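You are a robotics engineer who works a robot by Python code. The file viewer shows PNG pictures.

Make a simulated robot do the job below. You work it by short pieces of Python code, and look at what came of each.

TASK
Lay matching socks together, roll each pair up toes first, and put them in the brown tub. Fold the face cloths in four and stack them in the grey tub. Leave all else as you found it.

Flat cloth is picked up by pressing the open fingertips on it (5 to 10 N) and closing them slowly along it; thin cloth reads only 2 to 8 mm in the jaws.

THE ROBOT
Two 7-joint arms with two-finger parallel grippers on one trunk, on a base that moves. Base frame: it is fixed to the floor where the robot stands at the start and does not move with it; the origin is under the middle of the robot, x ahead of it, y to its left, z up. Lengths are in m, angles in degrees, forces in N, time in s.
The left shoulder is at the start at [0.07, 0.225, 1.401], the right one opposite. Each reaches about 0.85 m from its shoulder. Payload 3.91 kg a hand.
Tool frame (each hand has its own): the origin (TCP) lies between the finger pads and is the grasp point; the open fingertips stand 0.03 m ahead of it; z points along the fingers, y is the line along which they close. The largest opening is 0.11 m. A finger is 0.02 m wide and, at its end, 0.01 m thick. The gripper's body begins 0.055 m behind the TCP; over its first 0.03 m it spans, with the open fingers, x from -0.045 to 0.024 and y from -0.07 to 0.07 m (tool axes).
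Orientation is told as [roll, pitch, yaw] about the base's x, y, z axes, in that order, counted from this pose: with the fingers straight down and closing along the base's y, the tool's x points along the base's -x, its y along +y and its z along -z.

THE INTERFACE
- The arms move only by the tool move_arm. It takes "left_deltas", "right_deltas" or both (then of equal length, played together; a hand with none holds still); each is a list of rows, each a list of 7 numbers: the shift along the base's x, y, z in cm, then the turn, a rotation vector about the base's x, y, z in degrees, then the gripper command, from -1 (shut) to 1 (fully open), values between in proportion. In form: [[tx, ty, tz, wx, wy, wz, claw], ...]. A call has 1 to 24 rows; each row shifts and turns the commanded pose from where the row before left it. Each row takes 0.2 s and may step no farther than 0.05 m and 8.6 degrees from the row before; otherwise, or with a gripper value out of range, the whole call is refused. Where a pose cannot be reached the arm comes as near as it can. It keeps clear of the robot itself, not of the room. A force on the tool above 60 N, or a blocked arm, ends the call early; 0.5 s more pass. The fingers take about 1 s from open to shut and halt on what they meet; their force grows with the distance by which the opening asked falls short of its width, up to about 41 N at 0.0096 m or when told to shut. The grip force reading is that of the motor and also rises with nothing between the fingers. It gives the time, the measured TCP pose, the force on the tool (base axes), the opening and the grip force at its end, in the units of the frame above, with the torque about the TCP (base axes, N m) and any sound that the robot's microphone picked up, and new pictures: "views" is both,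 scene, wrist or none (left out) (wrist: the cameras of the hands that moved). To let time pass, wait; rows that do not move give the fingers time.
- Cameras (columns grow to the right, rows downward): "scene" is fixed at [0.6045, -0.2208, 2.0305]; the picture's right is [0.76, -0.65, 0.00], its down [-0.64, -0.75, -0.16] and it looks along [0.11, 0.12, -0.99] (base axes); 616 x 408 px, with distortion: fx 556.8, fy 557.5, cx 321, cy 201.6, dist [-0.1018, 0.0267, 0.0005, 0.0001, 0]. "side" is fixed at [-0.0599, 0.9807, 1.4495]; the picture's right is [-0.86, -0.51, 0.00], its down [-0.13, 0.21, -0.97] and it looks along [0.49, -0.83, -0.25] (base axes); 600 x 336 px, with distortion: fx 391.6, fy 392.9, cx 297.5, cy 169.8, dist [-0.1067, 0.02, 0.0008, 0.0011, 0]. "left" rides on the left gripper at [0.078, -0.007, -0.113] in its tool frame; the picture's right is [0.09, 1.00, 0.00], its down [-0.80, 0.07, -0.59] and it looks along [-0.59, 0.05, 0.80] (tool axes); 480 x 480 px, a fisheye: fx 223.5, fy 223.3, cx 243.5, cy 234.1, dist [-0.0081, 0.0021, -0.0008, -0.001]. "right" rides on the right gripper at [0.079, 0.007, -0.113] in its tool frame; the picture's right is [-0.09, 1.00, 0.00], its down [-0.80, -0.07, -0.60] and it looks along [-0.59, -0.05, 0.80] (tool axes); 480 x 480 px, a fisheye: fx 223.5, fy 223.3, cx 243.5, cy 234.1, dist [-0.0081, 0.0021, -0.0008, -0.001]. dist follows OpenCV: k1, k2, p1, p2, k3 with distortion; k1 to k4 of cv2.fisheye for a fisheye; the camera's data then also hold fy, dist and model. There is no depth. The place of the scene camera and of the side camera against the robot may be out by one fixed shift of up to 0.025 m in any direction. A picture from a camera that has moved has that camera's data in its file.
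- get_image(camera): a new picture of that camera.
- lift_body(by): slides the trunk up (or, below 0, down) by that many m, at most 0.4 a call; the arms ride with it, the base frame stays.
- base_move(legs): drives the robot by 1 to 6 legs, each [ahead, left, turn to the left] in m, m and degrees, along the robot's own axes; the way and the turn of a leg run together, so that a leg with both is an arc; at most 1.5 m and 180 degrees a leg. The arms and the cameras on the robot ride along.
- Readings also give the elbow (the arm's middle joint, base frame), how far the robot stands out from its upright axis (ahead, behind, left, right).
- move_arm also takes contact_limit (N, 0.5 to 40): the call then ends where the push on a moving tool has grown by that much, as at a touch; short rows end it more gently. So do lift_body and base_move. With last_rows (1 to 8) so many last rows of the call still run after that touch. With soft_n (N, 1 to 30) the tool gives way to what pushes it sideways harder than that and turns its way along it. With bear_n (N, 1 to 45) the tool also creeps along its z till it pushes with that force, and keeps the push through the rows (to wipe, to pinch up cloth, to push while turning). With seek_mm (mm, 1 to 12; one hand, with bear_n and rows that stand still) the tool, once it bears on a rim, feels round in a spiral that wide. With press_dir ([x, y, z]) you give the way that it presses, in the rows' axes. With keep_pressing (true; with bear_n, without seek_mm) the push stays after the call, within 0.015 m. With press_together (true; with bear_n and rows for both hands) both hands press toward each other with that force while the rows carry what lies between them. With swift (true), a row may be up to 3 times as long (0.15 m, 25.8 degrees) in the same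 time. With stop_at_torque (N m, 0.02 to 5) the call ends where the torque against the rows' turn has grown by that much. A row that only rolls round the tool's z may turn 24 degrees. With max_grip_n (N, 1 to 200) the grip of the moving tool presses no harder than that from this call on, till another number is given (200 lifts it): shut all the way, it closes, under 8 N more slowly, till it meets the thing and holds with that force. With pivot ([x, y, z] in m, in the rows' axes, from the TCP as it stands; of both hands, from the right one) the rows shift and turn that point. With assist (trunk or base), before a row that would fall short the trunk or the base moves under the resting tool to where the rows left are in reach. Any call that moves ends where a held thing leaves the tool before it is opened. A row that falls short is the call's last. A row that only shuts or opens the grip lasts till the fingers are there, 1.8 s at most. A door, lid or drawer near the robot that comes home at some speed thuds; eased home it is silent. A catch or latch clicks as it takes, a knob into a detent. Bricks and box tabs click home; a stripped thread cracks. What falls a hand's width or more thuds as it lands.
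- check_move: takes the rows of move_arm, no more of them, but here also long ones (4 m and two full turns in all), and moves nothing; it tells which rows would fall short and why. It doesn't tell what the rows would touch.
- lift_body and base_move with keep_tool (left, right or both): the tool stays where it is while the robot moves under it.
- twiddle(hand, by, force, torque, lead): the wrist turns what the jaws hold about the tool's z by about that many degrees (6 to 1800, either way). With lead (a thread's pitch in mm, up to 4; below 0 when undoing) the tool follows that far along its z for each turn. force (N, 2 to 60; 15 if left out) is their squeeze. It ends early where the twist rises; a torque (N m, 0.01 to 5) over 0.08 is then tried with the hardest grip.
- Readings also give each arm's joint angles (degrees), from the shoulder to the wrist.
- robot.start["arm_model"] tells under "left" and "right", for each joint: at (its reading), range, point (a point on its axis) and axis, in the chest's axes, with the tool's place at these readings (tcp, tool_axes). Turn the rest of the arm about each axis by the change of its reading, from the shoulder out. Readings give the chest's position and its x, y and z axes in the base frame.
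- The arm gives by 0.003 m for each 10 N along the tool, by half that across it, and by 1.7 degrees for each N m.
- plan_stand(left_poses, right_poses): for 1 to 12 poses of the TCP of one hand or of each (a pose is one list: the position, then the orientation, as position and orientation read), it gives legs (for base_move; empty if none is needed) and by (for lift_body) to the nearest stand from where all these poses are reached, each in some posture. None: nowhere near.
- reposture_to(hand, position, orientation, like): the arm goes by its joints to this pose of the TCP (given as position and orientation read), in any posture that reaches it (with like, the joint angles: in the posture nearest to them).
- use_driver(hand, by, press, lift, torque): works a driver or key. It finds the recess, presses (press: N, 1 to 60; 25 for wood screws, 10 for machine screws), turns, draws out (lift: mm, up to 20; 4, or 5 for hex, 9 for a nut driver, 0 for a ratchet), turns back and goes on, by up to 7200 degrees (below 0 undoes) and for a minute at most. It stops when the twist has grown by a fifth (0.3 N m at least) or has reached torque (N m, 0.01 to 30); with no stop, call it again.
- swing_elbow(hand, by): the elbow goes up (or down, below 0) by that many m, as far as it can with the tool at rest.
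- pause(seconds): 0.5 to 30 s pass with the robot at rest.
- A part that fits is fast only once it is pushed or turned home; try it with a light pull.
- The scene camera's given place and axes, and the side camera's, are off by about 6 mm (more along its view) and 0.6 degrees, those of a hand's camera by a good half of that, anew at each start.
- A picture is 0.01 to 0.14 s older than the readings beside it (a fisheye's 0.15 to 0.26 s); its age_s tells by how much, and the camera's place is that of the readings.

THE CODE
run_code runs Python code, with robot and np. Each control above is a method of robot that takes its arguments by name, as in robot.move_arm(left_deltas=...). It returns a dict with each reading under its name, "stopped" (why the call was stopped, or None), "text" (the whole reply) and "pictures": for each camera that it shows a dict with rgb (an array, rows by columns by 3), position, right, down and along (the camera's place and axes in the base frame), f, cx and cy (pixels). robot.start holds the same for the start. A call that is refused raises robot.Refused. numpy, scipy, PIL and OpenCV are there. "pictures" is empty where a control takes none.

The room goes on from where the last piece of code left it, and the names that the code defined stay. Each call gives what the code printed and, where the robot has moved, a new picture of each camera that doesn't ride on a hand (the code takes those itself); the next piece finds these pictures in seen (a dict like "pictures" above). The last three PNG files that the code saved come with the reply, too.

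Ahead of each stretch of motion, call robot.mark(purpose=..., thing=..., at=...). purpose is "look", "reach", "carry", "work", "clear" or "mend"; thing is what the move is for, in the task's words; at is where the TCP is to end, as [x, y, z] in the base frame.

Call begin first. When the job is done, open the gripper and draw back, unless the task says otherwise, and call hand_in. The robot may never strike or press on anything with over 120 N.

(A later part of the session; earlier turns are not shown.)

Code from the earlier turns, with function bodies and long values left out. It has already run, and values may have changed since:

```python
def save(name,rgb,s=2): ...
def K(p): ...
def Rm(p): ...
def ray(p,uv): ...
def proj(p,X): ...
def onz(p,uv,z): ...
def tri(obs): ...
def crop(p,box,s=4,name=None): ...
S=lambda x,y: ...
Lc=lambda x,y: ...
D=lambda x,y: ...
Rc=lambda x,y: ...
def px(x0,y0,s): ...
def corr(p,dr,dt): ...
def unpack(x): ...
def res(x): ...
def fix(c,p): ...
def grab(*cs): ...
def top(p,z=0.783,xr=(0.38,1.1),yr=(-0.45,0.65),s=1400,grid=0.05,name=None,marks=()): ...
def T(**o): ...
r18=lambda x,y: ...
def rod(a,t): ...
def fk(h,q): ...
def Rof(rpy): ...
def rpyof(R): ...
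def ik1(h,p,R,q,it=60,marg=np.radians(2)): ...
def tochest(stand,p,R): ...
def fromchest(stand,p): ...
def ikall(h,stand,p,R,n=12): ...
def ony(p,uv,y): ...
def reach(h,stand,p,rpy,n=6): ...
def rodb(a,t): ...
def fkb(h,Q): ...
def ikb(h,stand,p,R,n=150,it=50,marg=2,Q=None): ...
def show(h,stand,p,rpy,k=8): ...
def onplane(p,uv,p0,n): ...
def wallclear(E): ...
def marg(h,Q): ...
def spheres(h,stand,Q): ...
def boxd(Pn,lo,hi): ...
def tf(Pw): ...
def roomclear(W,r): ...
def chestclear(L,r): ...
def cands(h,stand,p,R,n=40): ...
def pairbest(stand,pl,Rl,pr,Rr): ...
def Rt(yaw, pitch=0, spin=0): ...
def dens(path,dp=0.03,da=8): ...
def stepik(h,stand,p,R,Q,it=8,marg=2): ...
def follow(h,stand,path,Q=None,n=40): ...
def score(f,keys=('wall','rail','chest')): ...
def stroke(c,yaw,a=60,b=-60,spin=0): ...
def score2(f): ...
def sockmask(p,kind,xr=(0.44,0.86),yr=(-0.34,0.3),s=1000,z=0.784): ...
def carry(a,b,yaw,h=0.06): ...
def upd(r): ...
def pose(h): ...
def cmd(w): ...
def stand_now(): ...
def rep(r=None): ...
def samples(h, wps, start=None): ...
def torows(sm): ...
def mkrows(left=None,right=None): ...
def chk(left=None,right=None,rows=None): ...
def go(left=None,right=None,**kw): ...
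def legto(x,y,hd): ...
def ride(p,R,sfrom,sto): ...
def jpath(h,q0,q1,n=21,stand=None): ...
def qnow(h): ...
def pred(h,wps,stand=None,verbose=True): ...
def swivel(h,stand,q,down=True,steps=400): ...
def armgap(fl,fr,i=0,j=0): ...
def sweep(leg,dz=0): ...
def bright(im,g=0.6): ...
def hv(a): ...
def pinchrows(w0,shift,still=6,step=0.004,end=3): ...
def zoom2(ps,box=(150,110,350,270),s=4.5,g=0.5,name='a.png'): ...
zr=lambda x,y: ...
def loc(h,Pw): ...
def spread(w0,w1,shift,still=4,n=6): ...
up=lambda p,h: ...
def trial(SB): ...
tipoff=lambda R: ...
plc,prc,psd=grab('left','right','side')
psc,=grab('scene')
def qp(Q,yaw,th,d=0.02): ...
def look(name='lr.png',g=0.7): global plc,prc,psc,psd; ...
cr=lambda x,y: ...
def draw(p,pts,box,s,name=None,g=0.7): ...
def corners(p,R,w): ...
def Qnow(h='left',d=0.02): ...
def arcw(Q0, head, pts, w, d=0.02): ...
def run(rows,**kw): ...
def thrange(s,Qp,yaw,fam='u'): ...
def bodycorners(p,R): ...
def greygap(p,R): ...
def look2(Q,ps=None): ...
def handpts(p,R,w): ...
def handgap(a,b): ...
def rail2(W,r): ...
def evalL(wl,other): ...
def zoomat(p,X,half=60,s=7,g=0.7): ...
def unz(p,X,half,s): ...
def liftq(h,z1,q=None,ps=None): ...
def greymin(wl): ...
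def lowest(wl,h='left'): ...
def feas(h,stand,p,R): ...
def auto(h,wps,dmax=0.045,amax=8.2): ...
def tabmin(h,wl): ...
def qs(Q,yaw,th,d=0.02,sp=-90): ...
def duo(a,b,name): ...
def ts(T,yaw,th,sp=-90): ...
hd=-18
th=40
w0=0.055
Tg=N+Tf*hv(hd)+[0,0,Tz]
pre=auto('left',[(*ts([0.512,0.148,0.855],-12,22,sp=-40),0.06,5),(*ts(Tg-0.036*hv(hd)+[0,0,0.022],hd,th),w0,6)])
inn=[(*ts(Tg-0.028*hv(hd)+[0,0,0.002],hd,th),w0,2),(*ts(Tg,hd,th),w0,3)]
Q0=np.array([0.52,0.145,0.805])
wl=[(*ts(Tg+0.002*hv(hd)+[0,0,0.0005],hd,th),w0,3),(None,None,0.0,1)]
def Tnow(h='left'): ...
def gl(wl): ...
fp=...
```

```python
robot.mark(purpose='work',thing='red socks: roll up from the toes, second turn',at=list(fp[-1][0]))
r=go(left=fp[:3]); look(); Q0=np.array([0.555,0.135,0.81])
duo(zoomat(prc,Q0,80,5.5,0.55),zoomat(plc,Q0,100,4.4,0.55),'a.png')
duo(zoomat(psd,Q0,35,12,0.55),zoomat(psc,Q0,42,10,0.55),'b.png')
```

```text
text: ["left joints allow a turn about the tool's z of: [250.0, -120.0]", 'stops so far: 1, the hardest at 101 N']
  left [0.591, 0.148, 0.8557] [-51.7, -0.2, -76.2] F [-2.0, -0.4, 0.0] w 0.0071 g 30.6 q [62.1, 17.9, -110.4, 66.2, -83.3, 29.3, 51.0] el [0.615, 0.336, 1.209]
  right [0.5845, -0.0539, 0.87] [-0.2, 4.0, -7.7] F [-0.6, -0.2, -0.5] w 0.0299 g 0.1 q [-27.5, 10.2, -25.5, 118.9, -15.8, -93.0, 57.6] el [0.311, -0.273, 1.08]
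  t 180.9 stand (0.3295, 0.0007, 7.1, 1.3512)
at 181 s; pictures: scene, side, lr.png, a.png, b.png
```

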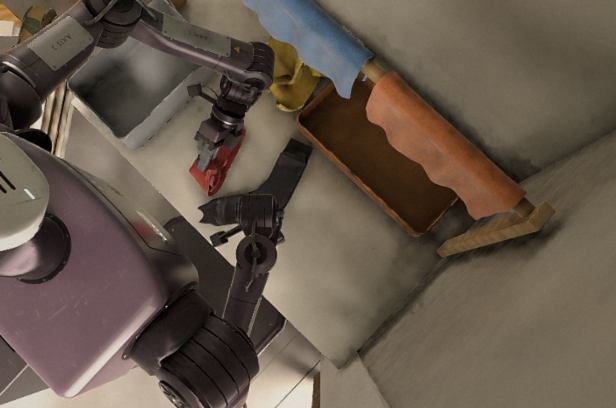

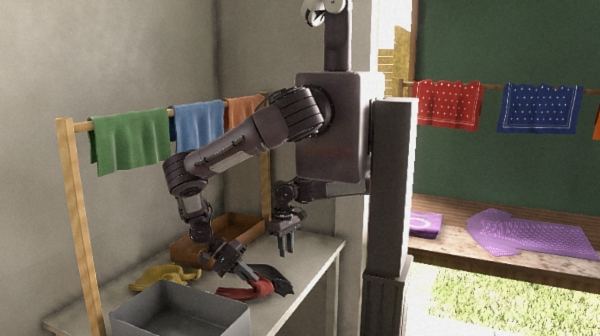

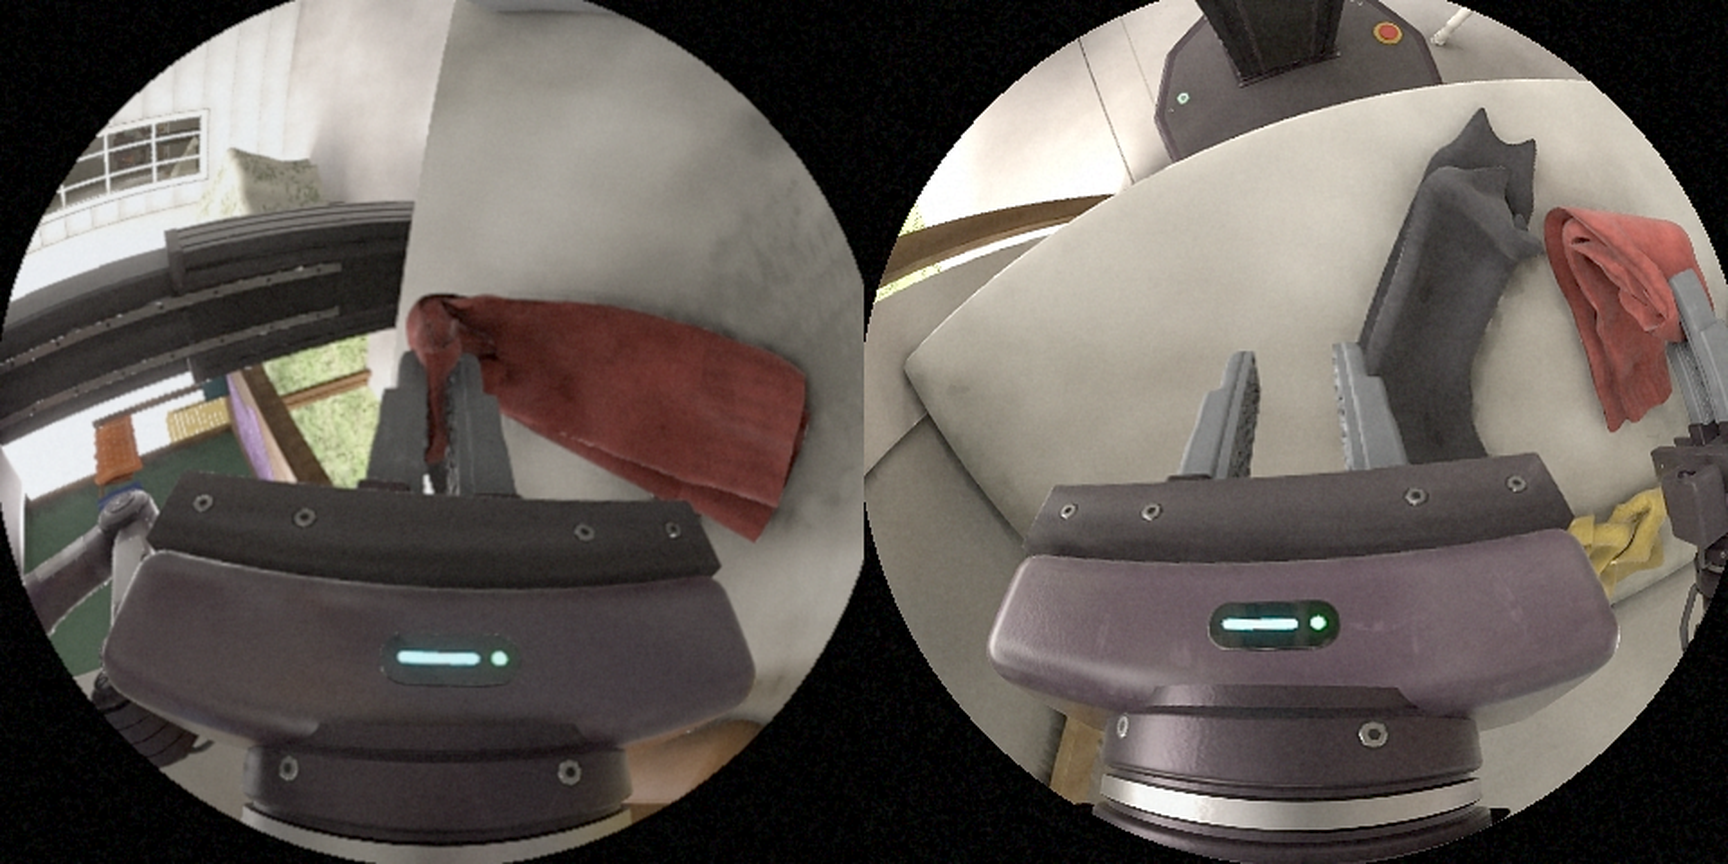

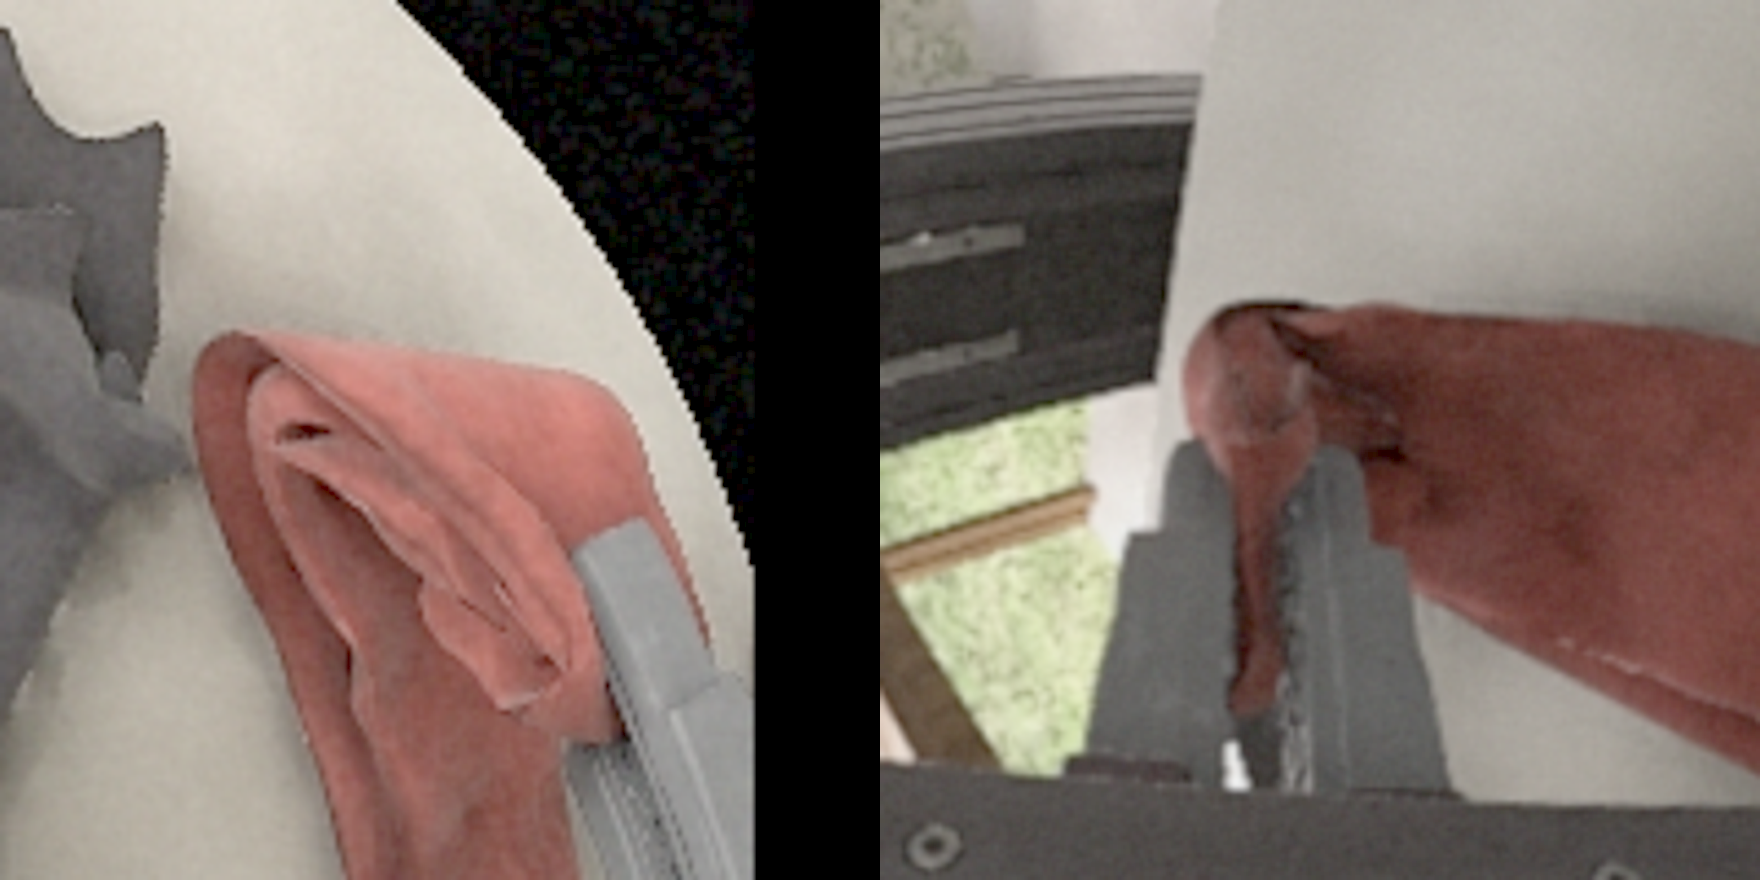

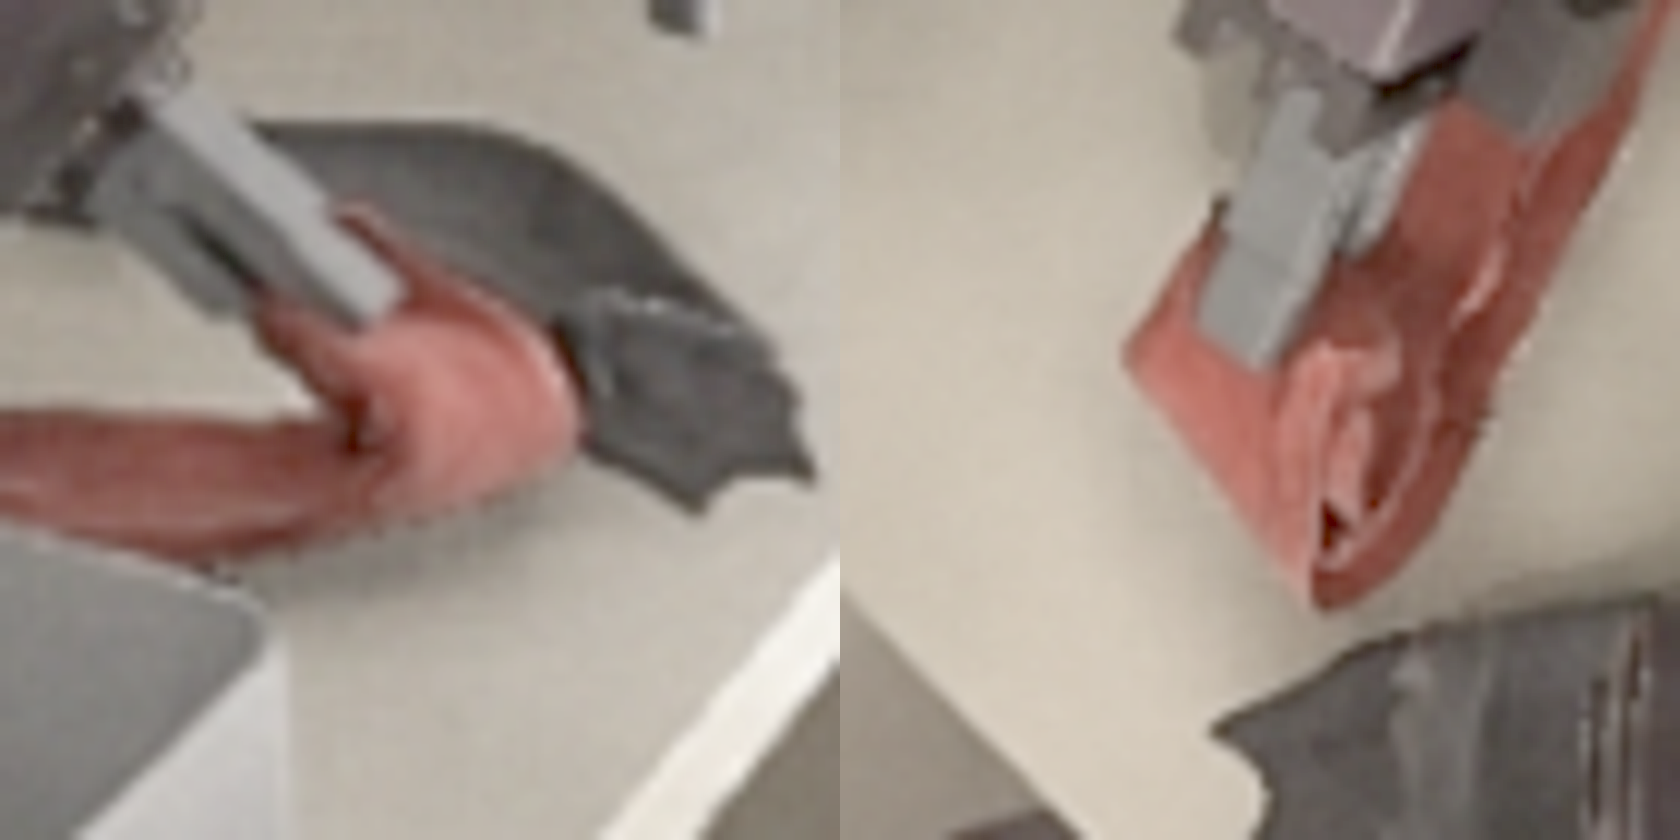

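```python
def cdir(yaw,th): return np.cos(np.radians(th))*hv(yaw)+np.array([0,0,np.sin(np.radians(th))])
def gait(P,yaw,seq):
    # P: tip edge of the rear pad, kept in place; seq: (pitch,width,rows)
    return [(*ts(np.array(P)+w_/2*cdir(yaw,t_),yaw,t_),w_,n_) for t_,w_,n_ in seq]
Te=np.array([0.586,0.149,0.811]); ye=20
P=Te-0.0035*cdir(ye,-52)
wl=auto('left',[(*ts(Te,ye,-52),0.0,3)]+gait(P,ye,[(-44,0.014,1),(-33,0.022,2),(-20,0.04,2),(-8,0.055,2)])+[(*ts(P+0.02*hv(ye)+[0,0,0.035],17,5),0.058,3),(*ts([0.548,0.134,0.845],10,36),0.06,5)])
fl=pred('left',wl); print(gl(wl),tabmin('left',wl),len(gl(wl))); print([round(float(corners(*s)[:,2].min()),3) for s in samples('left',wl)]); r=chk(left=wl)
```

```text
pred left err 0.0000 [  44.   28. -118.  118.  -71.  -95.   98.] el [0.54 0.38 1.15] {'wall': 0.453, 'rail': 0.051, 'postL': 0.14, 'back': 0.219, 'grey': 0.029, 'brown': 0.082, 'chest': 0.059}
[0.051, 0.043, 0.038, 0.029, 0.035, 0.038, 0.043, 0.05, 0.057, 0.064, 0.07, 0.084, 0.099, 0.113, 0.11, 0.106, 0.102, 0.1, 0.102] 0.808 19
[0.829, 0.821, 0.812, 0.803, 0.797, 0.796, 0.796, 0.796, 0.797, 0.8, 0.805, 0.82, 0.835, 0.845, 0.84, 0.834, 0.83, 0.825, 0.821]
check: every row is in reach
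at 181 s; pictures: scene, side
```

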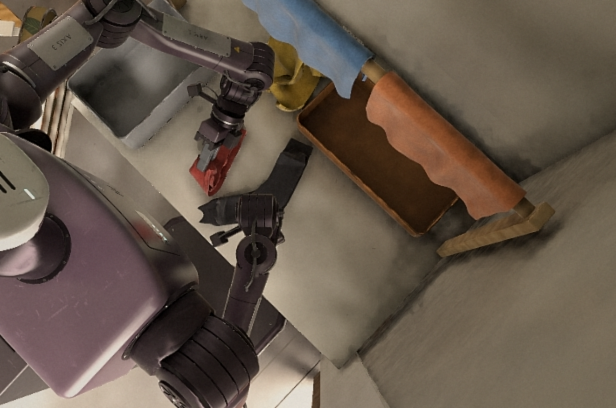

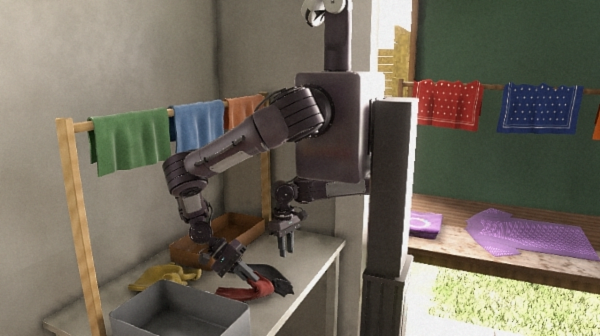

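```python
def lead(rows,k=1):
    # give the gripper its orders k rows early, since it follows later than the arm
    g=[r_[6] for r_ in rows]; g=g[k:]+[g[-1]]*k
    return [list(r_[:6])+[x] for r_,x in zip(rows,g)]
rows=lead(mkrows(left=wl[:-1])['left'])
r=run({'left':rows}); look(); Q0=np.array([0.575,0.14,0.80])
duo(zoomat(prc,Q0,80,5.5,0.55),zoomat(plc,Q0,100,4.4,0.55),'a.png')
duo(zoomat(psd,Q0,35,12,0.55),zoomat(psc,Q0,42,10,0.55),'b.png')
```

```text
text: ["left joints allow a turn about the tool's z of: [270.0, -90.0]", 'stops so far: 1, the hardest at 101 N']
  left [0.6005, 0.1538, 0.8795] [4.8, -0.1, -72.8] F [-0.1, -1.9, 0.6] w 0.0578 g 0.0 q [70.7, 34.9, -116.8, 117.7, -61.9, -35.9, 88.9] el [0.59, 0.417, 1.258]
  right [0.5847, -0.0539, 0.87] [-0.2, 4.0, -7.7] F [-0.5, 0.0, -0.4] w 0.0299 g 0.1 q [-27.4, 10.0, -25.4, 118.8, -15.8, -93.1, 57.5] el [0.311, -0.273, 1.079]
  t 183.9 stand (0.3295, 0.0007, 7.1, 1.351)
at 184 s; pictures: scene, side, lr.png, a.png, b.png
```

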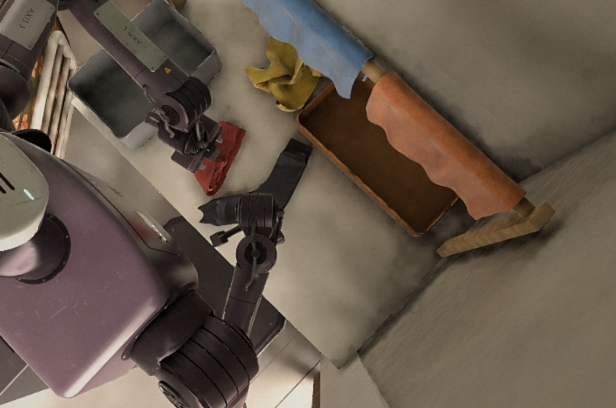

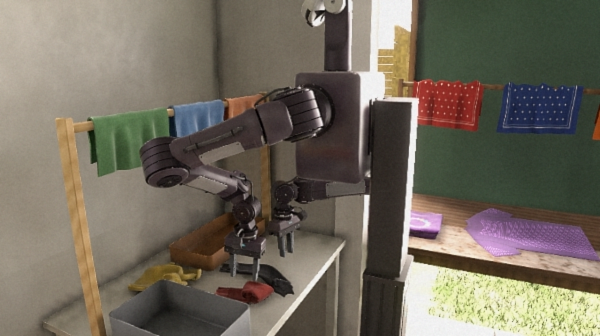

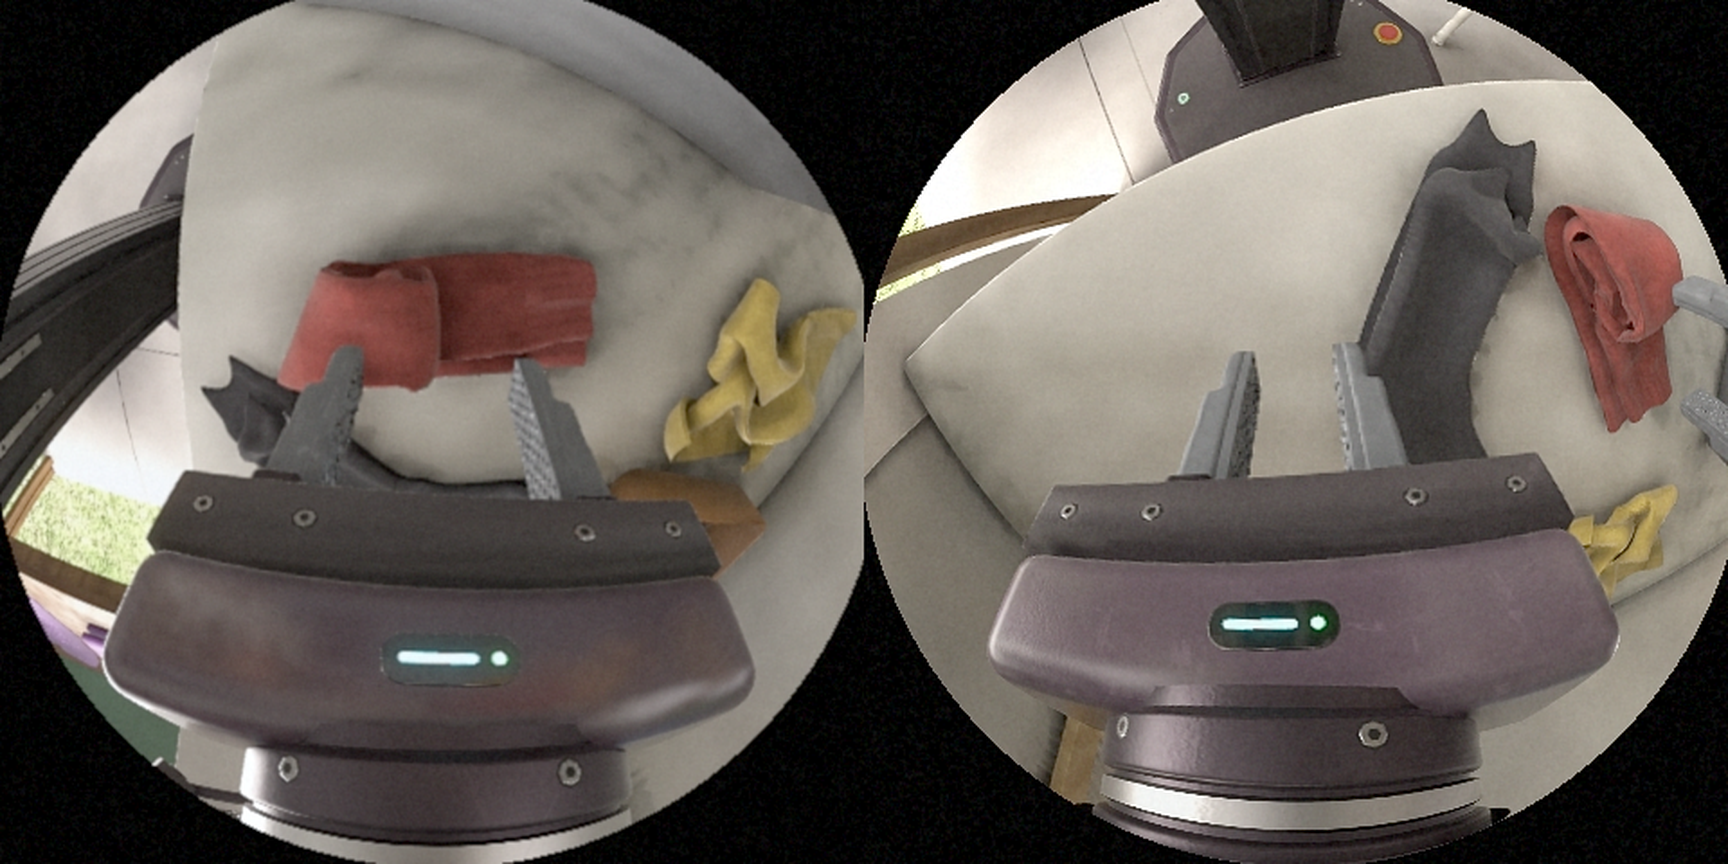

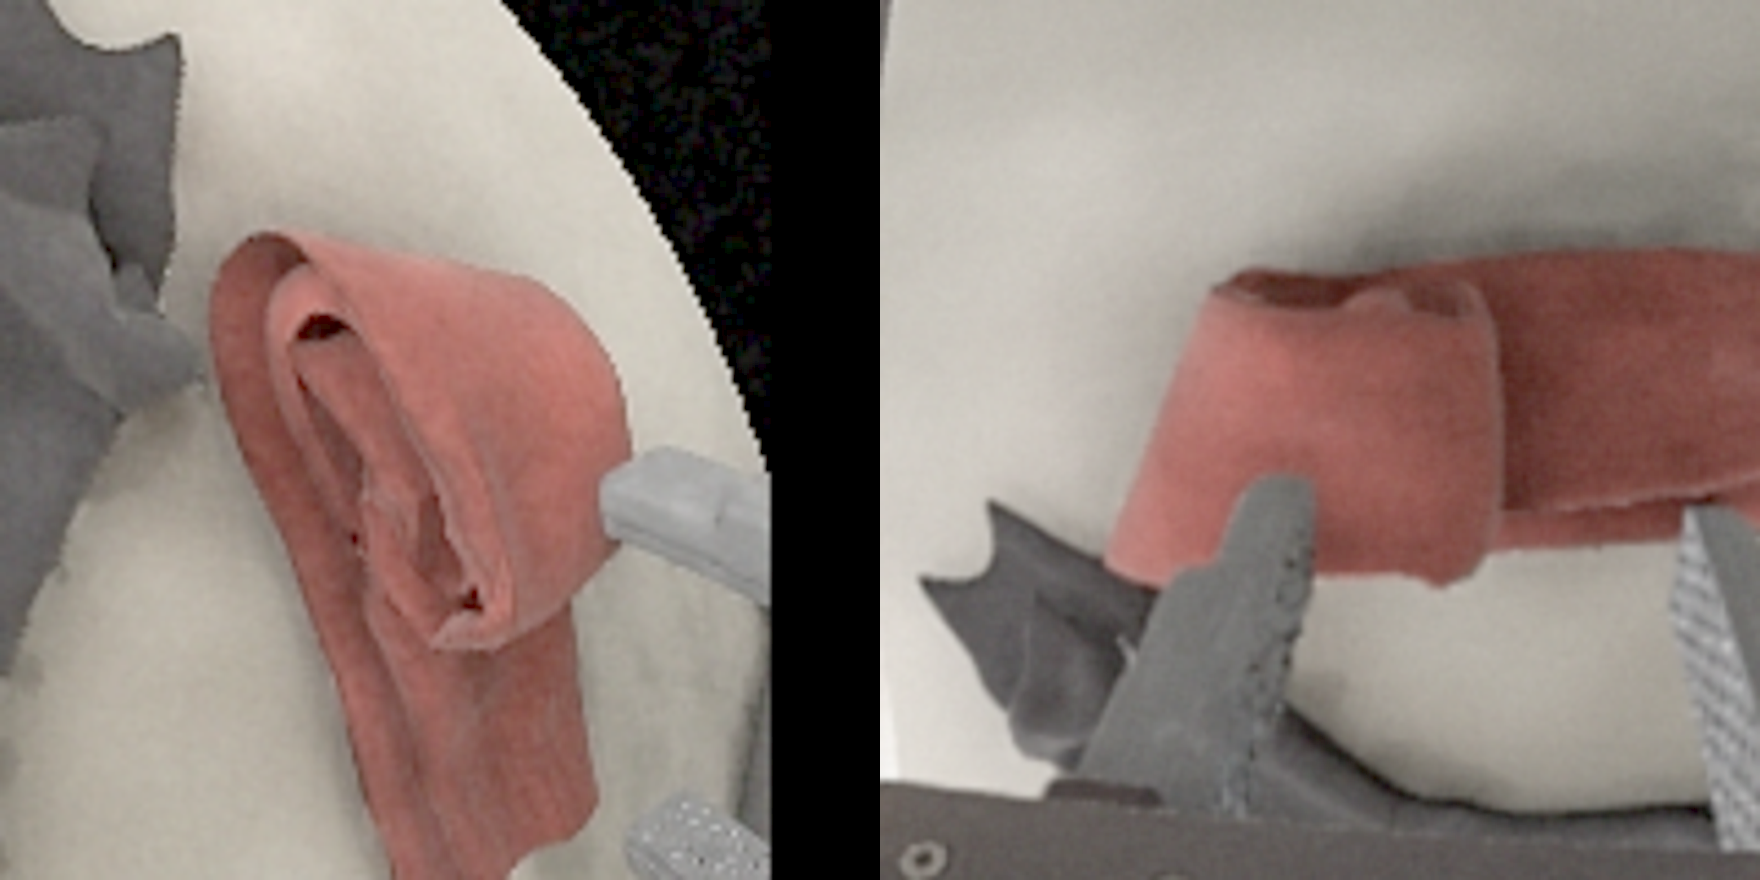

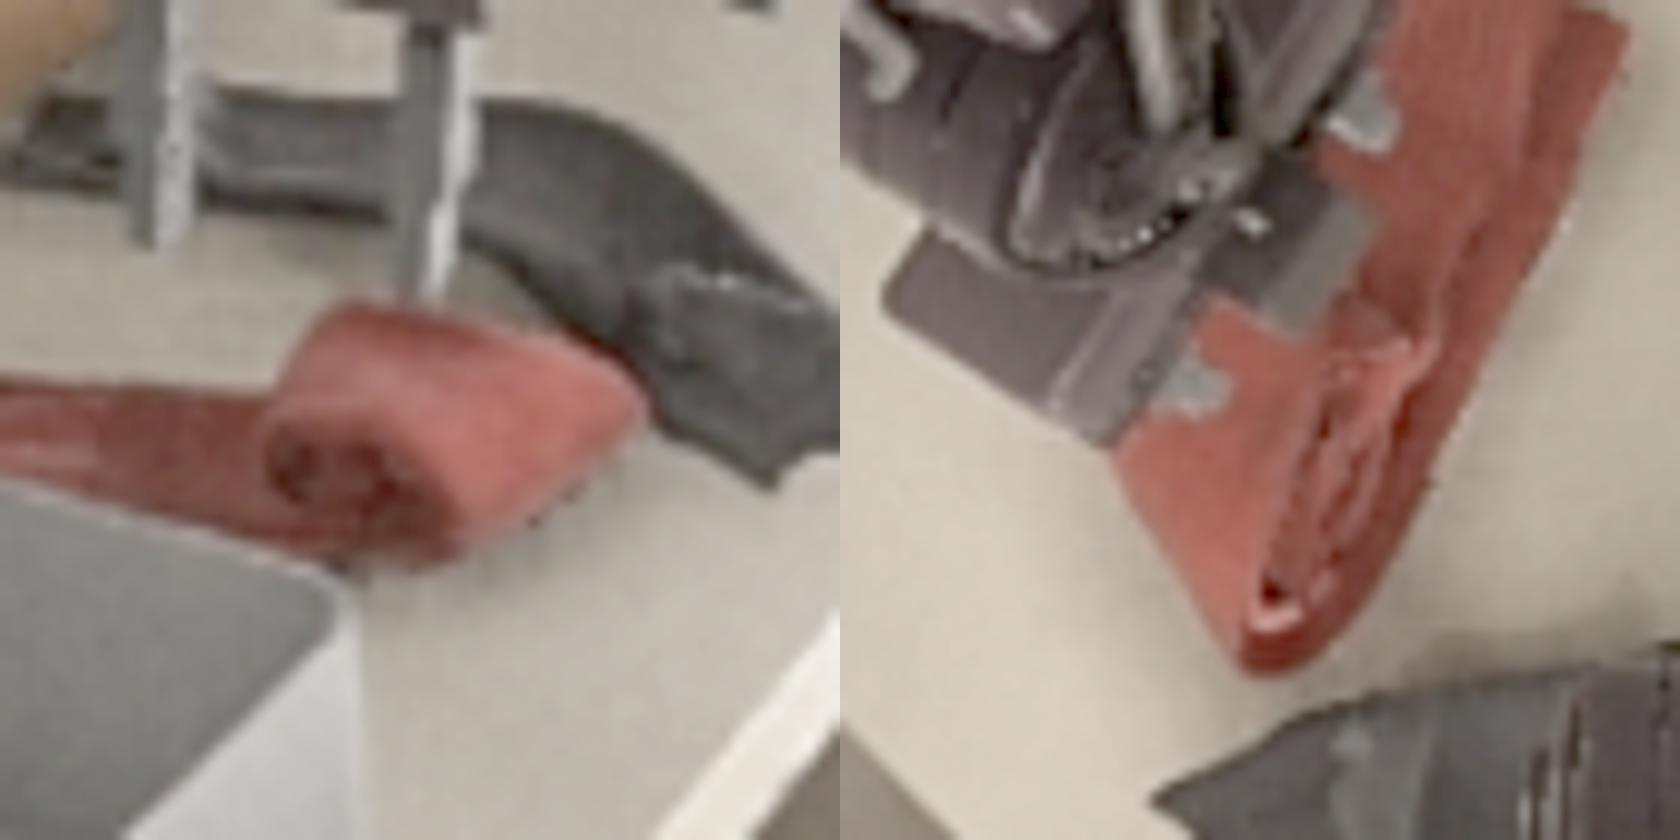

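```python
uR=unz(prc,Q0,80,5.5); uL=unz(plc,Q0,100,4.4); uS=unz(psd,Q0,35,12); uC=unz(psc,Q0,42,10)
print('hinge R',tri([(prc,uR(245,238)),(plc,uL(1106-880,562)),(psc,uC(1262-840,672))]))
print('hinge L',tri([(psd,uS(462,548)),(plc,uL(1222-880,283))]))
print('front R',tri([(prc,uR(492,648)),(plc,uL(1490-880,555))]))
print('front L',tri([(psd,uS(265,445)),(plc,uL(1482-880,300))]))
print('top L',tri([(psd,uS(360,425)),(plc,uL(1330-880,308))]))
u=px(0,0,1.8)
for nm,uv in (('cuff L',(594,265)),('cuff R low',(585,363)),('cuff R top',(592,335)),('leg L',(470,254)),('leg R',(470,373))): print(nm,onz(plc,u(*uv),0.786).round(3))
```

```text
hinge R (array([0.5371, 0.0954, 0.7978]), [array([1. , 0.7]), array([ 1.6, -0. ]), array([-0.4,  0.9])])
hinge L (array([0.5446, 0.1642, 0.7895]), [array([ 0.2, -0.1]), array([ 0.5, -0.3])])
front R (array([0.6103, 0.1384, 0.8226]), [array([-0. ,  1.4]), array([-1.4, -1. ])])
front L (array([0.592 , 0.1824, 0.8123]), [array([-0.3,  0. ]), array([-1.1,  0.4])])
top L (array([0.5666, 0.1752, 0.8225]), [array([ 0., -0.]), array([-0.,  0.])])
cuff L [[0.678 0.218 0.786]]
cuff R low [[0.707 0.162 0.786]]
cuff R top [[0.7   0.18  0.786]]
leg L [[0.611 0.194 0.786]]
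leg R [[0.641 0.129 0.786]]
at 184 s; pictures: none, as the robot has not moved
```

```python
def scoop(N,hd,th,w0,f,z0=0.783):
    Tz=z0+(w0/2+0.01)*np.sin(np.radians(th)); return np.array([N[0],N[1],0])+(f+w0/2*np.cos(np.radians(th)))*hv(hd)+[0,0,Tz]
hd,th,w0=8,45,0.052
Tg=scoop((0.541,0.136),hd,th,w0,0.02); print(Tg)
pre=auto('left',[(*ts([0.565,0.143,0.86],12,28),0.055,3),(*ts(Tg-0.042*hv(hd)+[0,0,0.026],hd,th),w0,3),(*ts(Tg-0.032*hv(hd)+[0,0,0.001],hd,th),w0,2)])
inn=[(*ts(Tg,hd,th),w0,3),(None,None,0.0,1)]
fp=auto('left',[(*ts(Tg+[0.002,0.002,0.024],12,12),0.0,4),(*ts(Tg+[0.015,0.010,0.040],18,-25),0.0,5),(*ts(Tg+[0.04,0.022,0.036],22,-50),0.0,4),(*ts(Tg+[0.062,0.032,0.014],22,-50),0.0,3)])
fl=pred('left',pre+inn+fp); print(gl(pre+inn+fp),tabmin('left',pre+inn+fp)); r=chk(left=pre+inn)
print(np.degrees(fl['Q'][::4,0]).round())
print([round(float(corners(*s)[:,2].min()),3) for s in samples('left',pre+inn)])
```

```text
[0.579  0.1413 0.8085]
pred left err 0.0001 [  76.    8. -145.   58.  -50.   61.   68.] el [0.65 0.3  1.26] {'wall': 0.422, 'rail': 0.009, 'postL': 0.131, 'back': 0.204, 'grey': 0.021, 'brown': 0.074, 'chest': 0.058}
[0.113, 0.114, 0.111, 0.109, 0.1, 0.096, 0.097, 0.088, 0.08, 0.078, 0.075, 0.071, 0.071, 0.073, 0.08, 0.09, 0.101, 0.104, 0.101, 0.097, 0.092, 0.086, 0.074, 0.061, 0.047, 0.034, 0.026, 0.019, 0.013] 0.819
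check: left hand would fall short: row 4, 5, 6 (row 4: joint 3, 5 at its end (1 is at the shoulder); short by 0.009 m and 3.0 degrees; another posture of the arm reaches the last pose; with assist the robot looks for a place from which the rows are in reach)
[[  71.   34. -117.  117.  -62.  -35.   89.]
 [  43.   30. -113.  120.  -79.  -92.  102.]
 [  41.   18. -128.  105.  -78. -104.  115.]
 [  48.   15. -131.  104.  -81.  -97.  121.]
 [  73.    3. -145.  116.  -61.  -63.  122.]
 [  86.   10. -144.  120.  -44.  -39.  106.]
 [  92.   20. -142.  108.  -39.    6.   91.]
 [  85.   15. -143.   81.  -42.   46.   80.]
 [  76.    8. -145.   58.  -50.   61.   68.]]
[0.846, 0.844, 0.843, 0.842, 0.831, 0.82, 0.809, 0.797, 0.784, 0.784, 0.783, 0.783, 0.801]
at 184 s; pictures: scene, side
```

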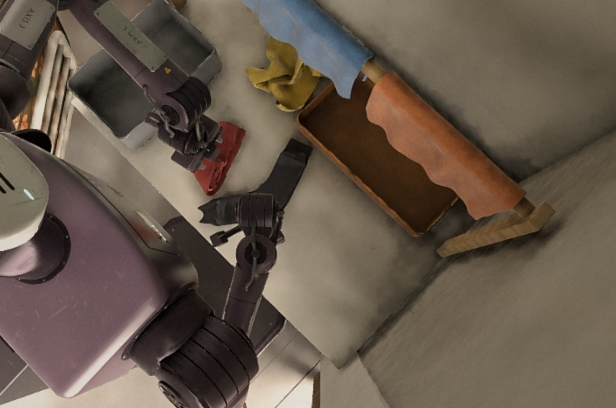

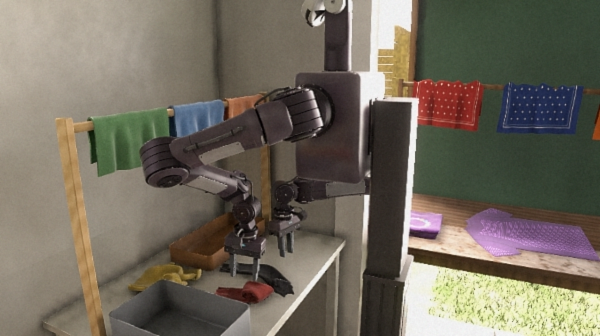

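```python
hd,th,w0=-2,44,0.052
Tg=scoop((0.541,0.139),hd,th,w0,0.02); print(Tg)
pre=auto('left',[(*ts([0.585,0.145,0.858],-6,18),0.055,3),(*ts([0.56,0.142,0.855],-8,34),0.055,2),(*ts(Tg-0.042*hv(hd)+[0,0,0.026],hd-2,th),w0,2),(*ts(Tg-0.032*hv(hd)+[0,0,0.001],hd,th),w0,2)])
inn=[(*ts(Tg,hd,th),w0,3),(None,None,0.0,1)]
fp=auto('left',[(*ts(Tg+[0.002,0.002,0.024],0,12),0.0,4),(*ts(Tg+[0.015,0.011,0.040],10,-25),0.0,5),(*ts(Tg+[0.04,0.024,0.036],17,-50),0.0,4),(*ts(Tg+[0.062,0.033,0.014],17,-50),0.0,3)])
fl=pred('left',pre+inn+fp); print(gl(pre+inn+fp),tabmin('left',pre+inn+fp)); r=chk(left=pre+inn)
print(np.degrees(fl['Q'][::4,0]).round())
print([round(float(corners(*s)[:,2].min()),3) for s in samples('left',pre+inn)])
```

```text
[0.5797 0.1376 0.808 ]
pred left err 0.0725 [   8.  -10.    1.   67.    2. -113.  -78.] el [0.44 0.19 1.06] {'wall': 0.468, 'rail': 0.092, 'postL': 0.127, 'back': 0.222, 'grey': 0.022, 'brown': 0.055, 'chest': -0.023}
[0.113, 0.112, 0.109, 0.107, 0.106, 0.093, 0.08, 0.067, 0.065, 0.061, 0.059, 0.055, 0.054, 0.054, 0.054, 0.06, 0.071, 0.083, 0.096, 0.101, 0.104, 0.101, 0.097, 0.092, 0.079, 0.066, 0.053, 0.04, 0.033, 0.028, 0.023] 0.821
check: every row is in reach
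[[  71.   34. -117.  117.  -62.  -35.   89.]
 [  73.   35. -129.  126.  -44.  -55.   62.]
 [  48.   39. -145.  124.   71.  -62.  -41.]
 [  13.   40. -117.  107.   79.  -42.  -56.]
 [  17.   40. -115.  107.   73.  -45.  -53.]
 [  20.   48. -104.  119.   41.  -62.  -37.]
 [ -14.   38.  -42.  121.  -29.  -74.  -15.]
 [ -17.  -17.    1.  106.  -46. -113.  -47.]
 [  -7.   -9.   -5.   90.    2. -113.  -77.]
 [   8.  -10.    1.   67.    2. -113.  -78.]]
[0.846, 0.846, 0.846, 0.846, 0.846, 0.84, 0.834, 0.821, 0.809, 0.796, 0.784, 0.784, 0.783, 0.783, 0.801]
at 184 s; pictures: scene, side
```

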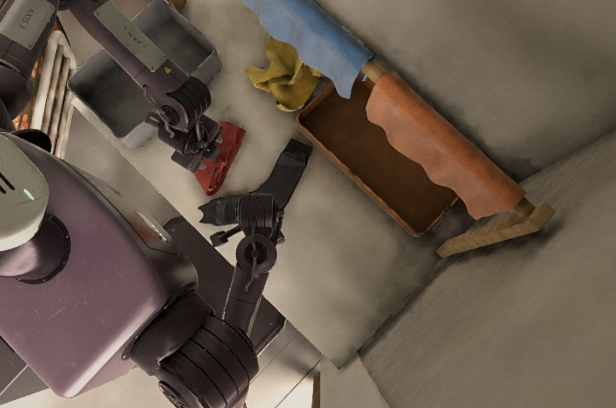

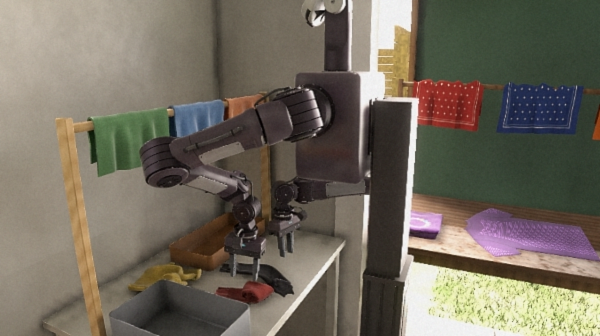

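```python
def coarse(wl): return [(a,b,c,1) for a,b,c,n in wl]
for y1,y2 in((0,10),(-10,2),(-14,-4)):
    fp=[(*ts(Tg+[0.002,0.001,0.024],y1,14),0.0,4),(*ts(Tg+[0.015,0.009,0.040],y2,-22),0.0,5),(*ts(Tg+[0.04,0.024,0.036],17,-50),0.0,5),(*ts(Tg+[0.062,0.033,0.014],17,-50),0.0,3)]
    fl=pred('left',pre+inn+fp); chk(left=coarse(pre+inn[:1])+fp)
```

```text
pred left err 0.0725 [   8.  -11.    3.   68.   -2. -113.  -74.] el [0.44 0.19 1.06] {'wall': 0.467, 'rail': 0.092, 'postL': 0.127, 'back': 0.224, 'grey': 0.021, 'brown': 0.058, 'chest': -0.014}
check: every row is in reach
pred left err 0.0733 [   7.  -11.    4.   69.   -5. -113.  -72.] el [0.43 0.18 1.06] {'wall': 0.465, 'rail': 0.092, 'postL': 0.127, 'back': 0.228, 'grey': 0.023, 'brown': 0.057, 'chest': -0.029}
check: every row is in reach
pred left err 0.0057 [  66.    2. -132.   38.  -82.   54.   38.] el [0.64 0.26 1.22] {'wall': 0.46, 'rail': 0.02, 'postL': 0.127, 'back': 0.179, 'grey': 0.028, 'brown': 0.062, 'chest': 0.05}
check: every row is in reach
at 184 s; pictures: scene, side
```

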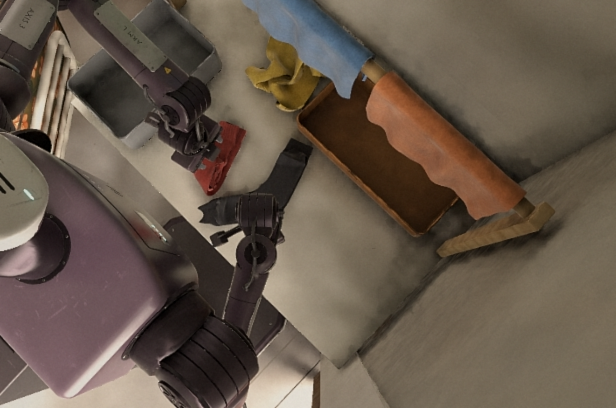

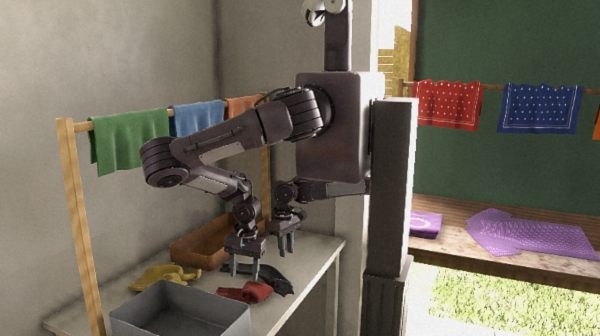

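```python
robot.mark(purpose='reach',thing='red socks: back edge of the roll',at=list(inn[0][0]))
r=go(left=pre+inn); look(); Q0=np.array([0.585,0.145,0.805])
duo(zoomat(prc,Q0,80,5.5,0.55),zoomat(plc,Q0,100,4.4,0.55),'a.png')
duo(zoomat(psd,Q0,35,12,0.55),zoomat(psc,Q0,42,10,0.55),'b.png')
```

```text
text: ["left joints allow a turn about the tool's z of: [120.0, -280.0]", 'stops so far: 1, the hardest at 101 N']
  left [0.5587, 0.1386, 0.8292] [44.0, 0.3, -92.1] F [0.3, -0.9, 2.3] w 0.0065 g 40.8 q [2.9, 42.5, -97.9, 108.2, 66.6, -37.8, -59.4] el [0.358, 0.42, 1.117]
  right [0.5849, -0.0535, 0.87] [-0.2, 4.0, -7.7] F [0.0, 0.7, -1.0] w 0.0299 g 0.1 q [-27.3, 9.8, -25.3, 118.6, -15.9, -93.1, 57.4] el [0.312, -0.272, 1.079]
  t 192.1 stand (0.3295, 0.0007, 7.1, 1.351)
at 192 s; pictures: scene, side, lr.png, a.png, b.png
```

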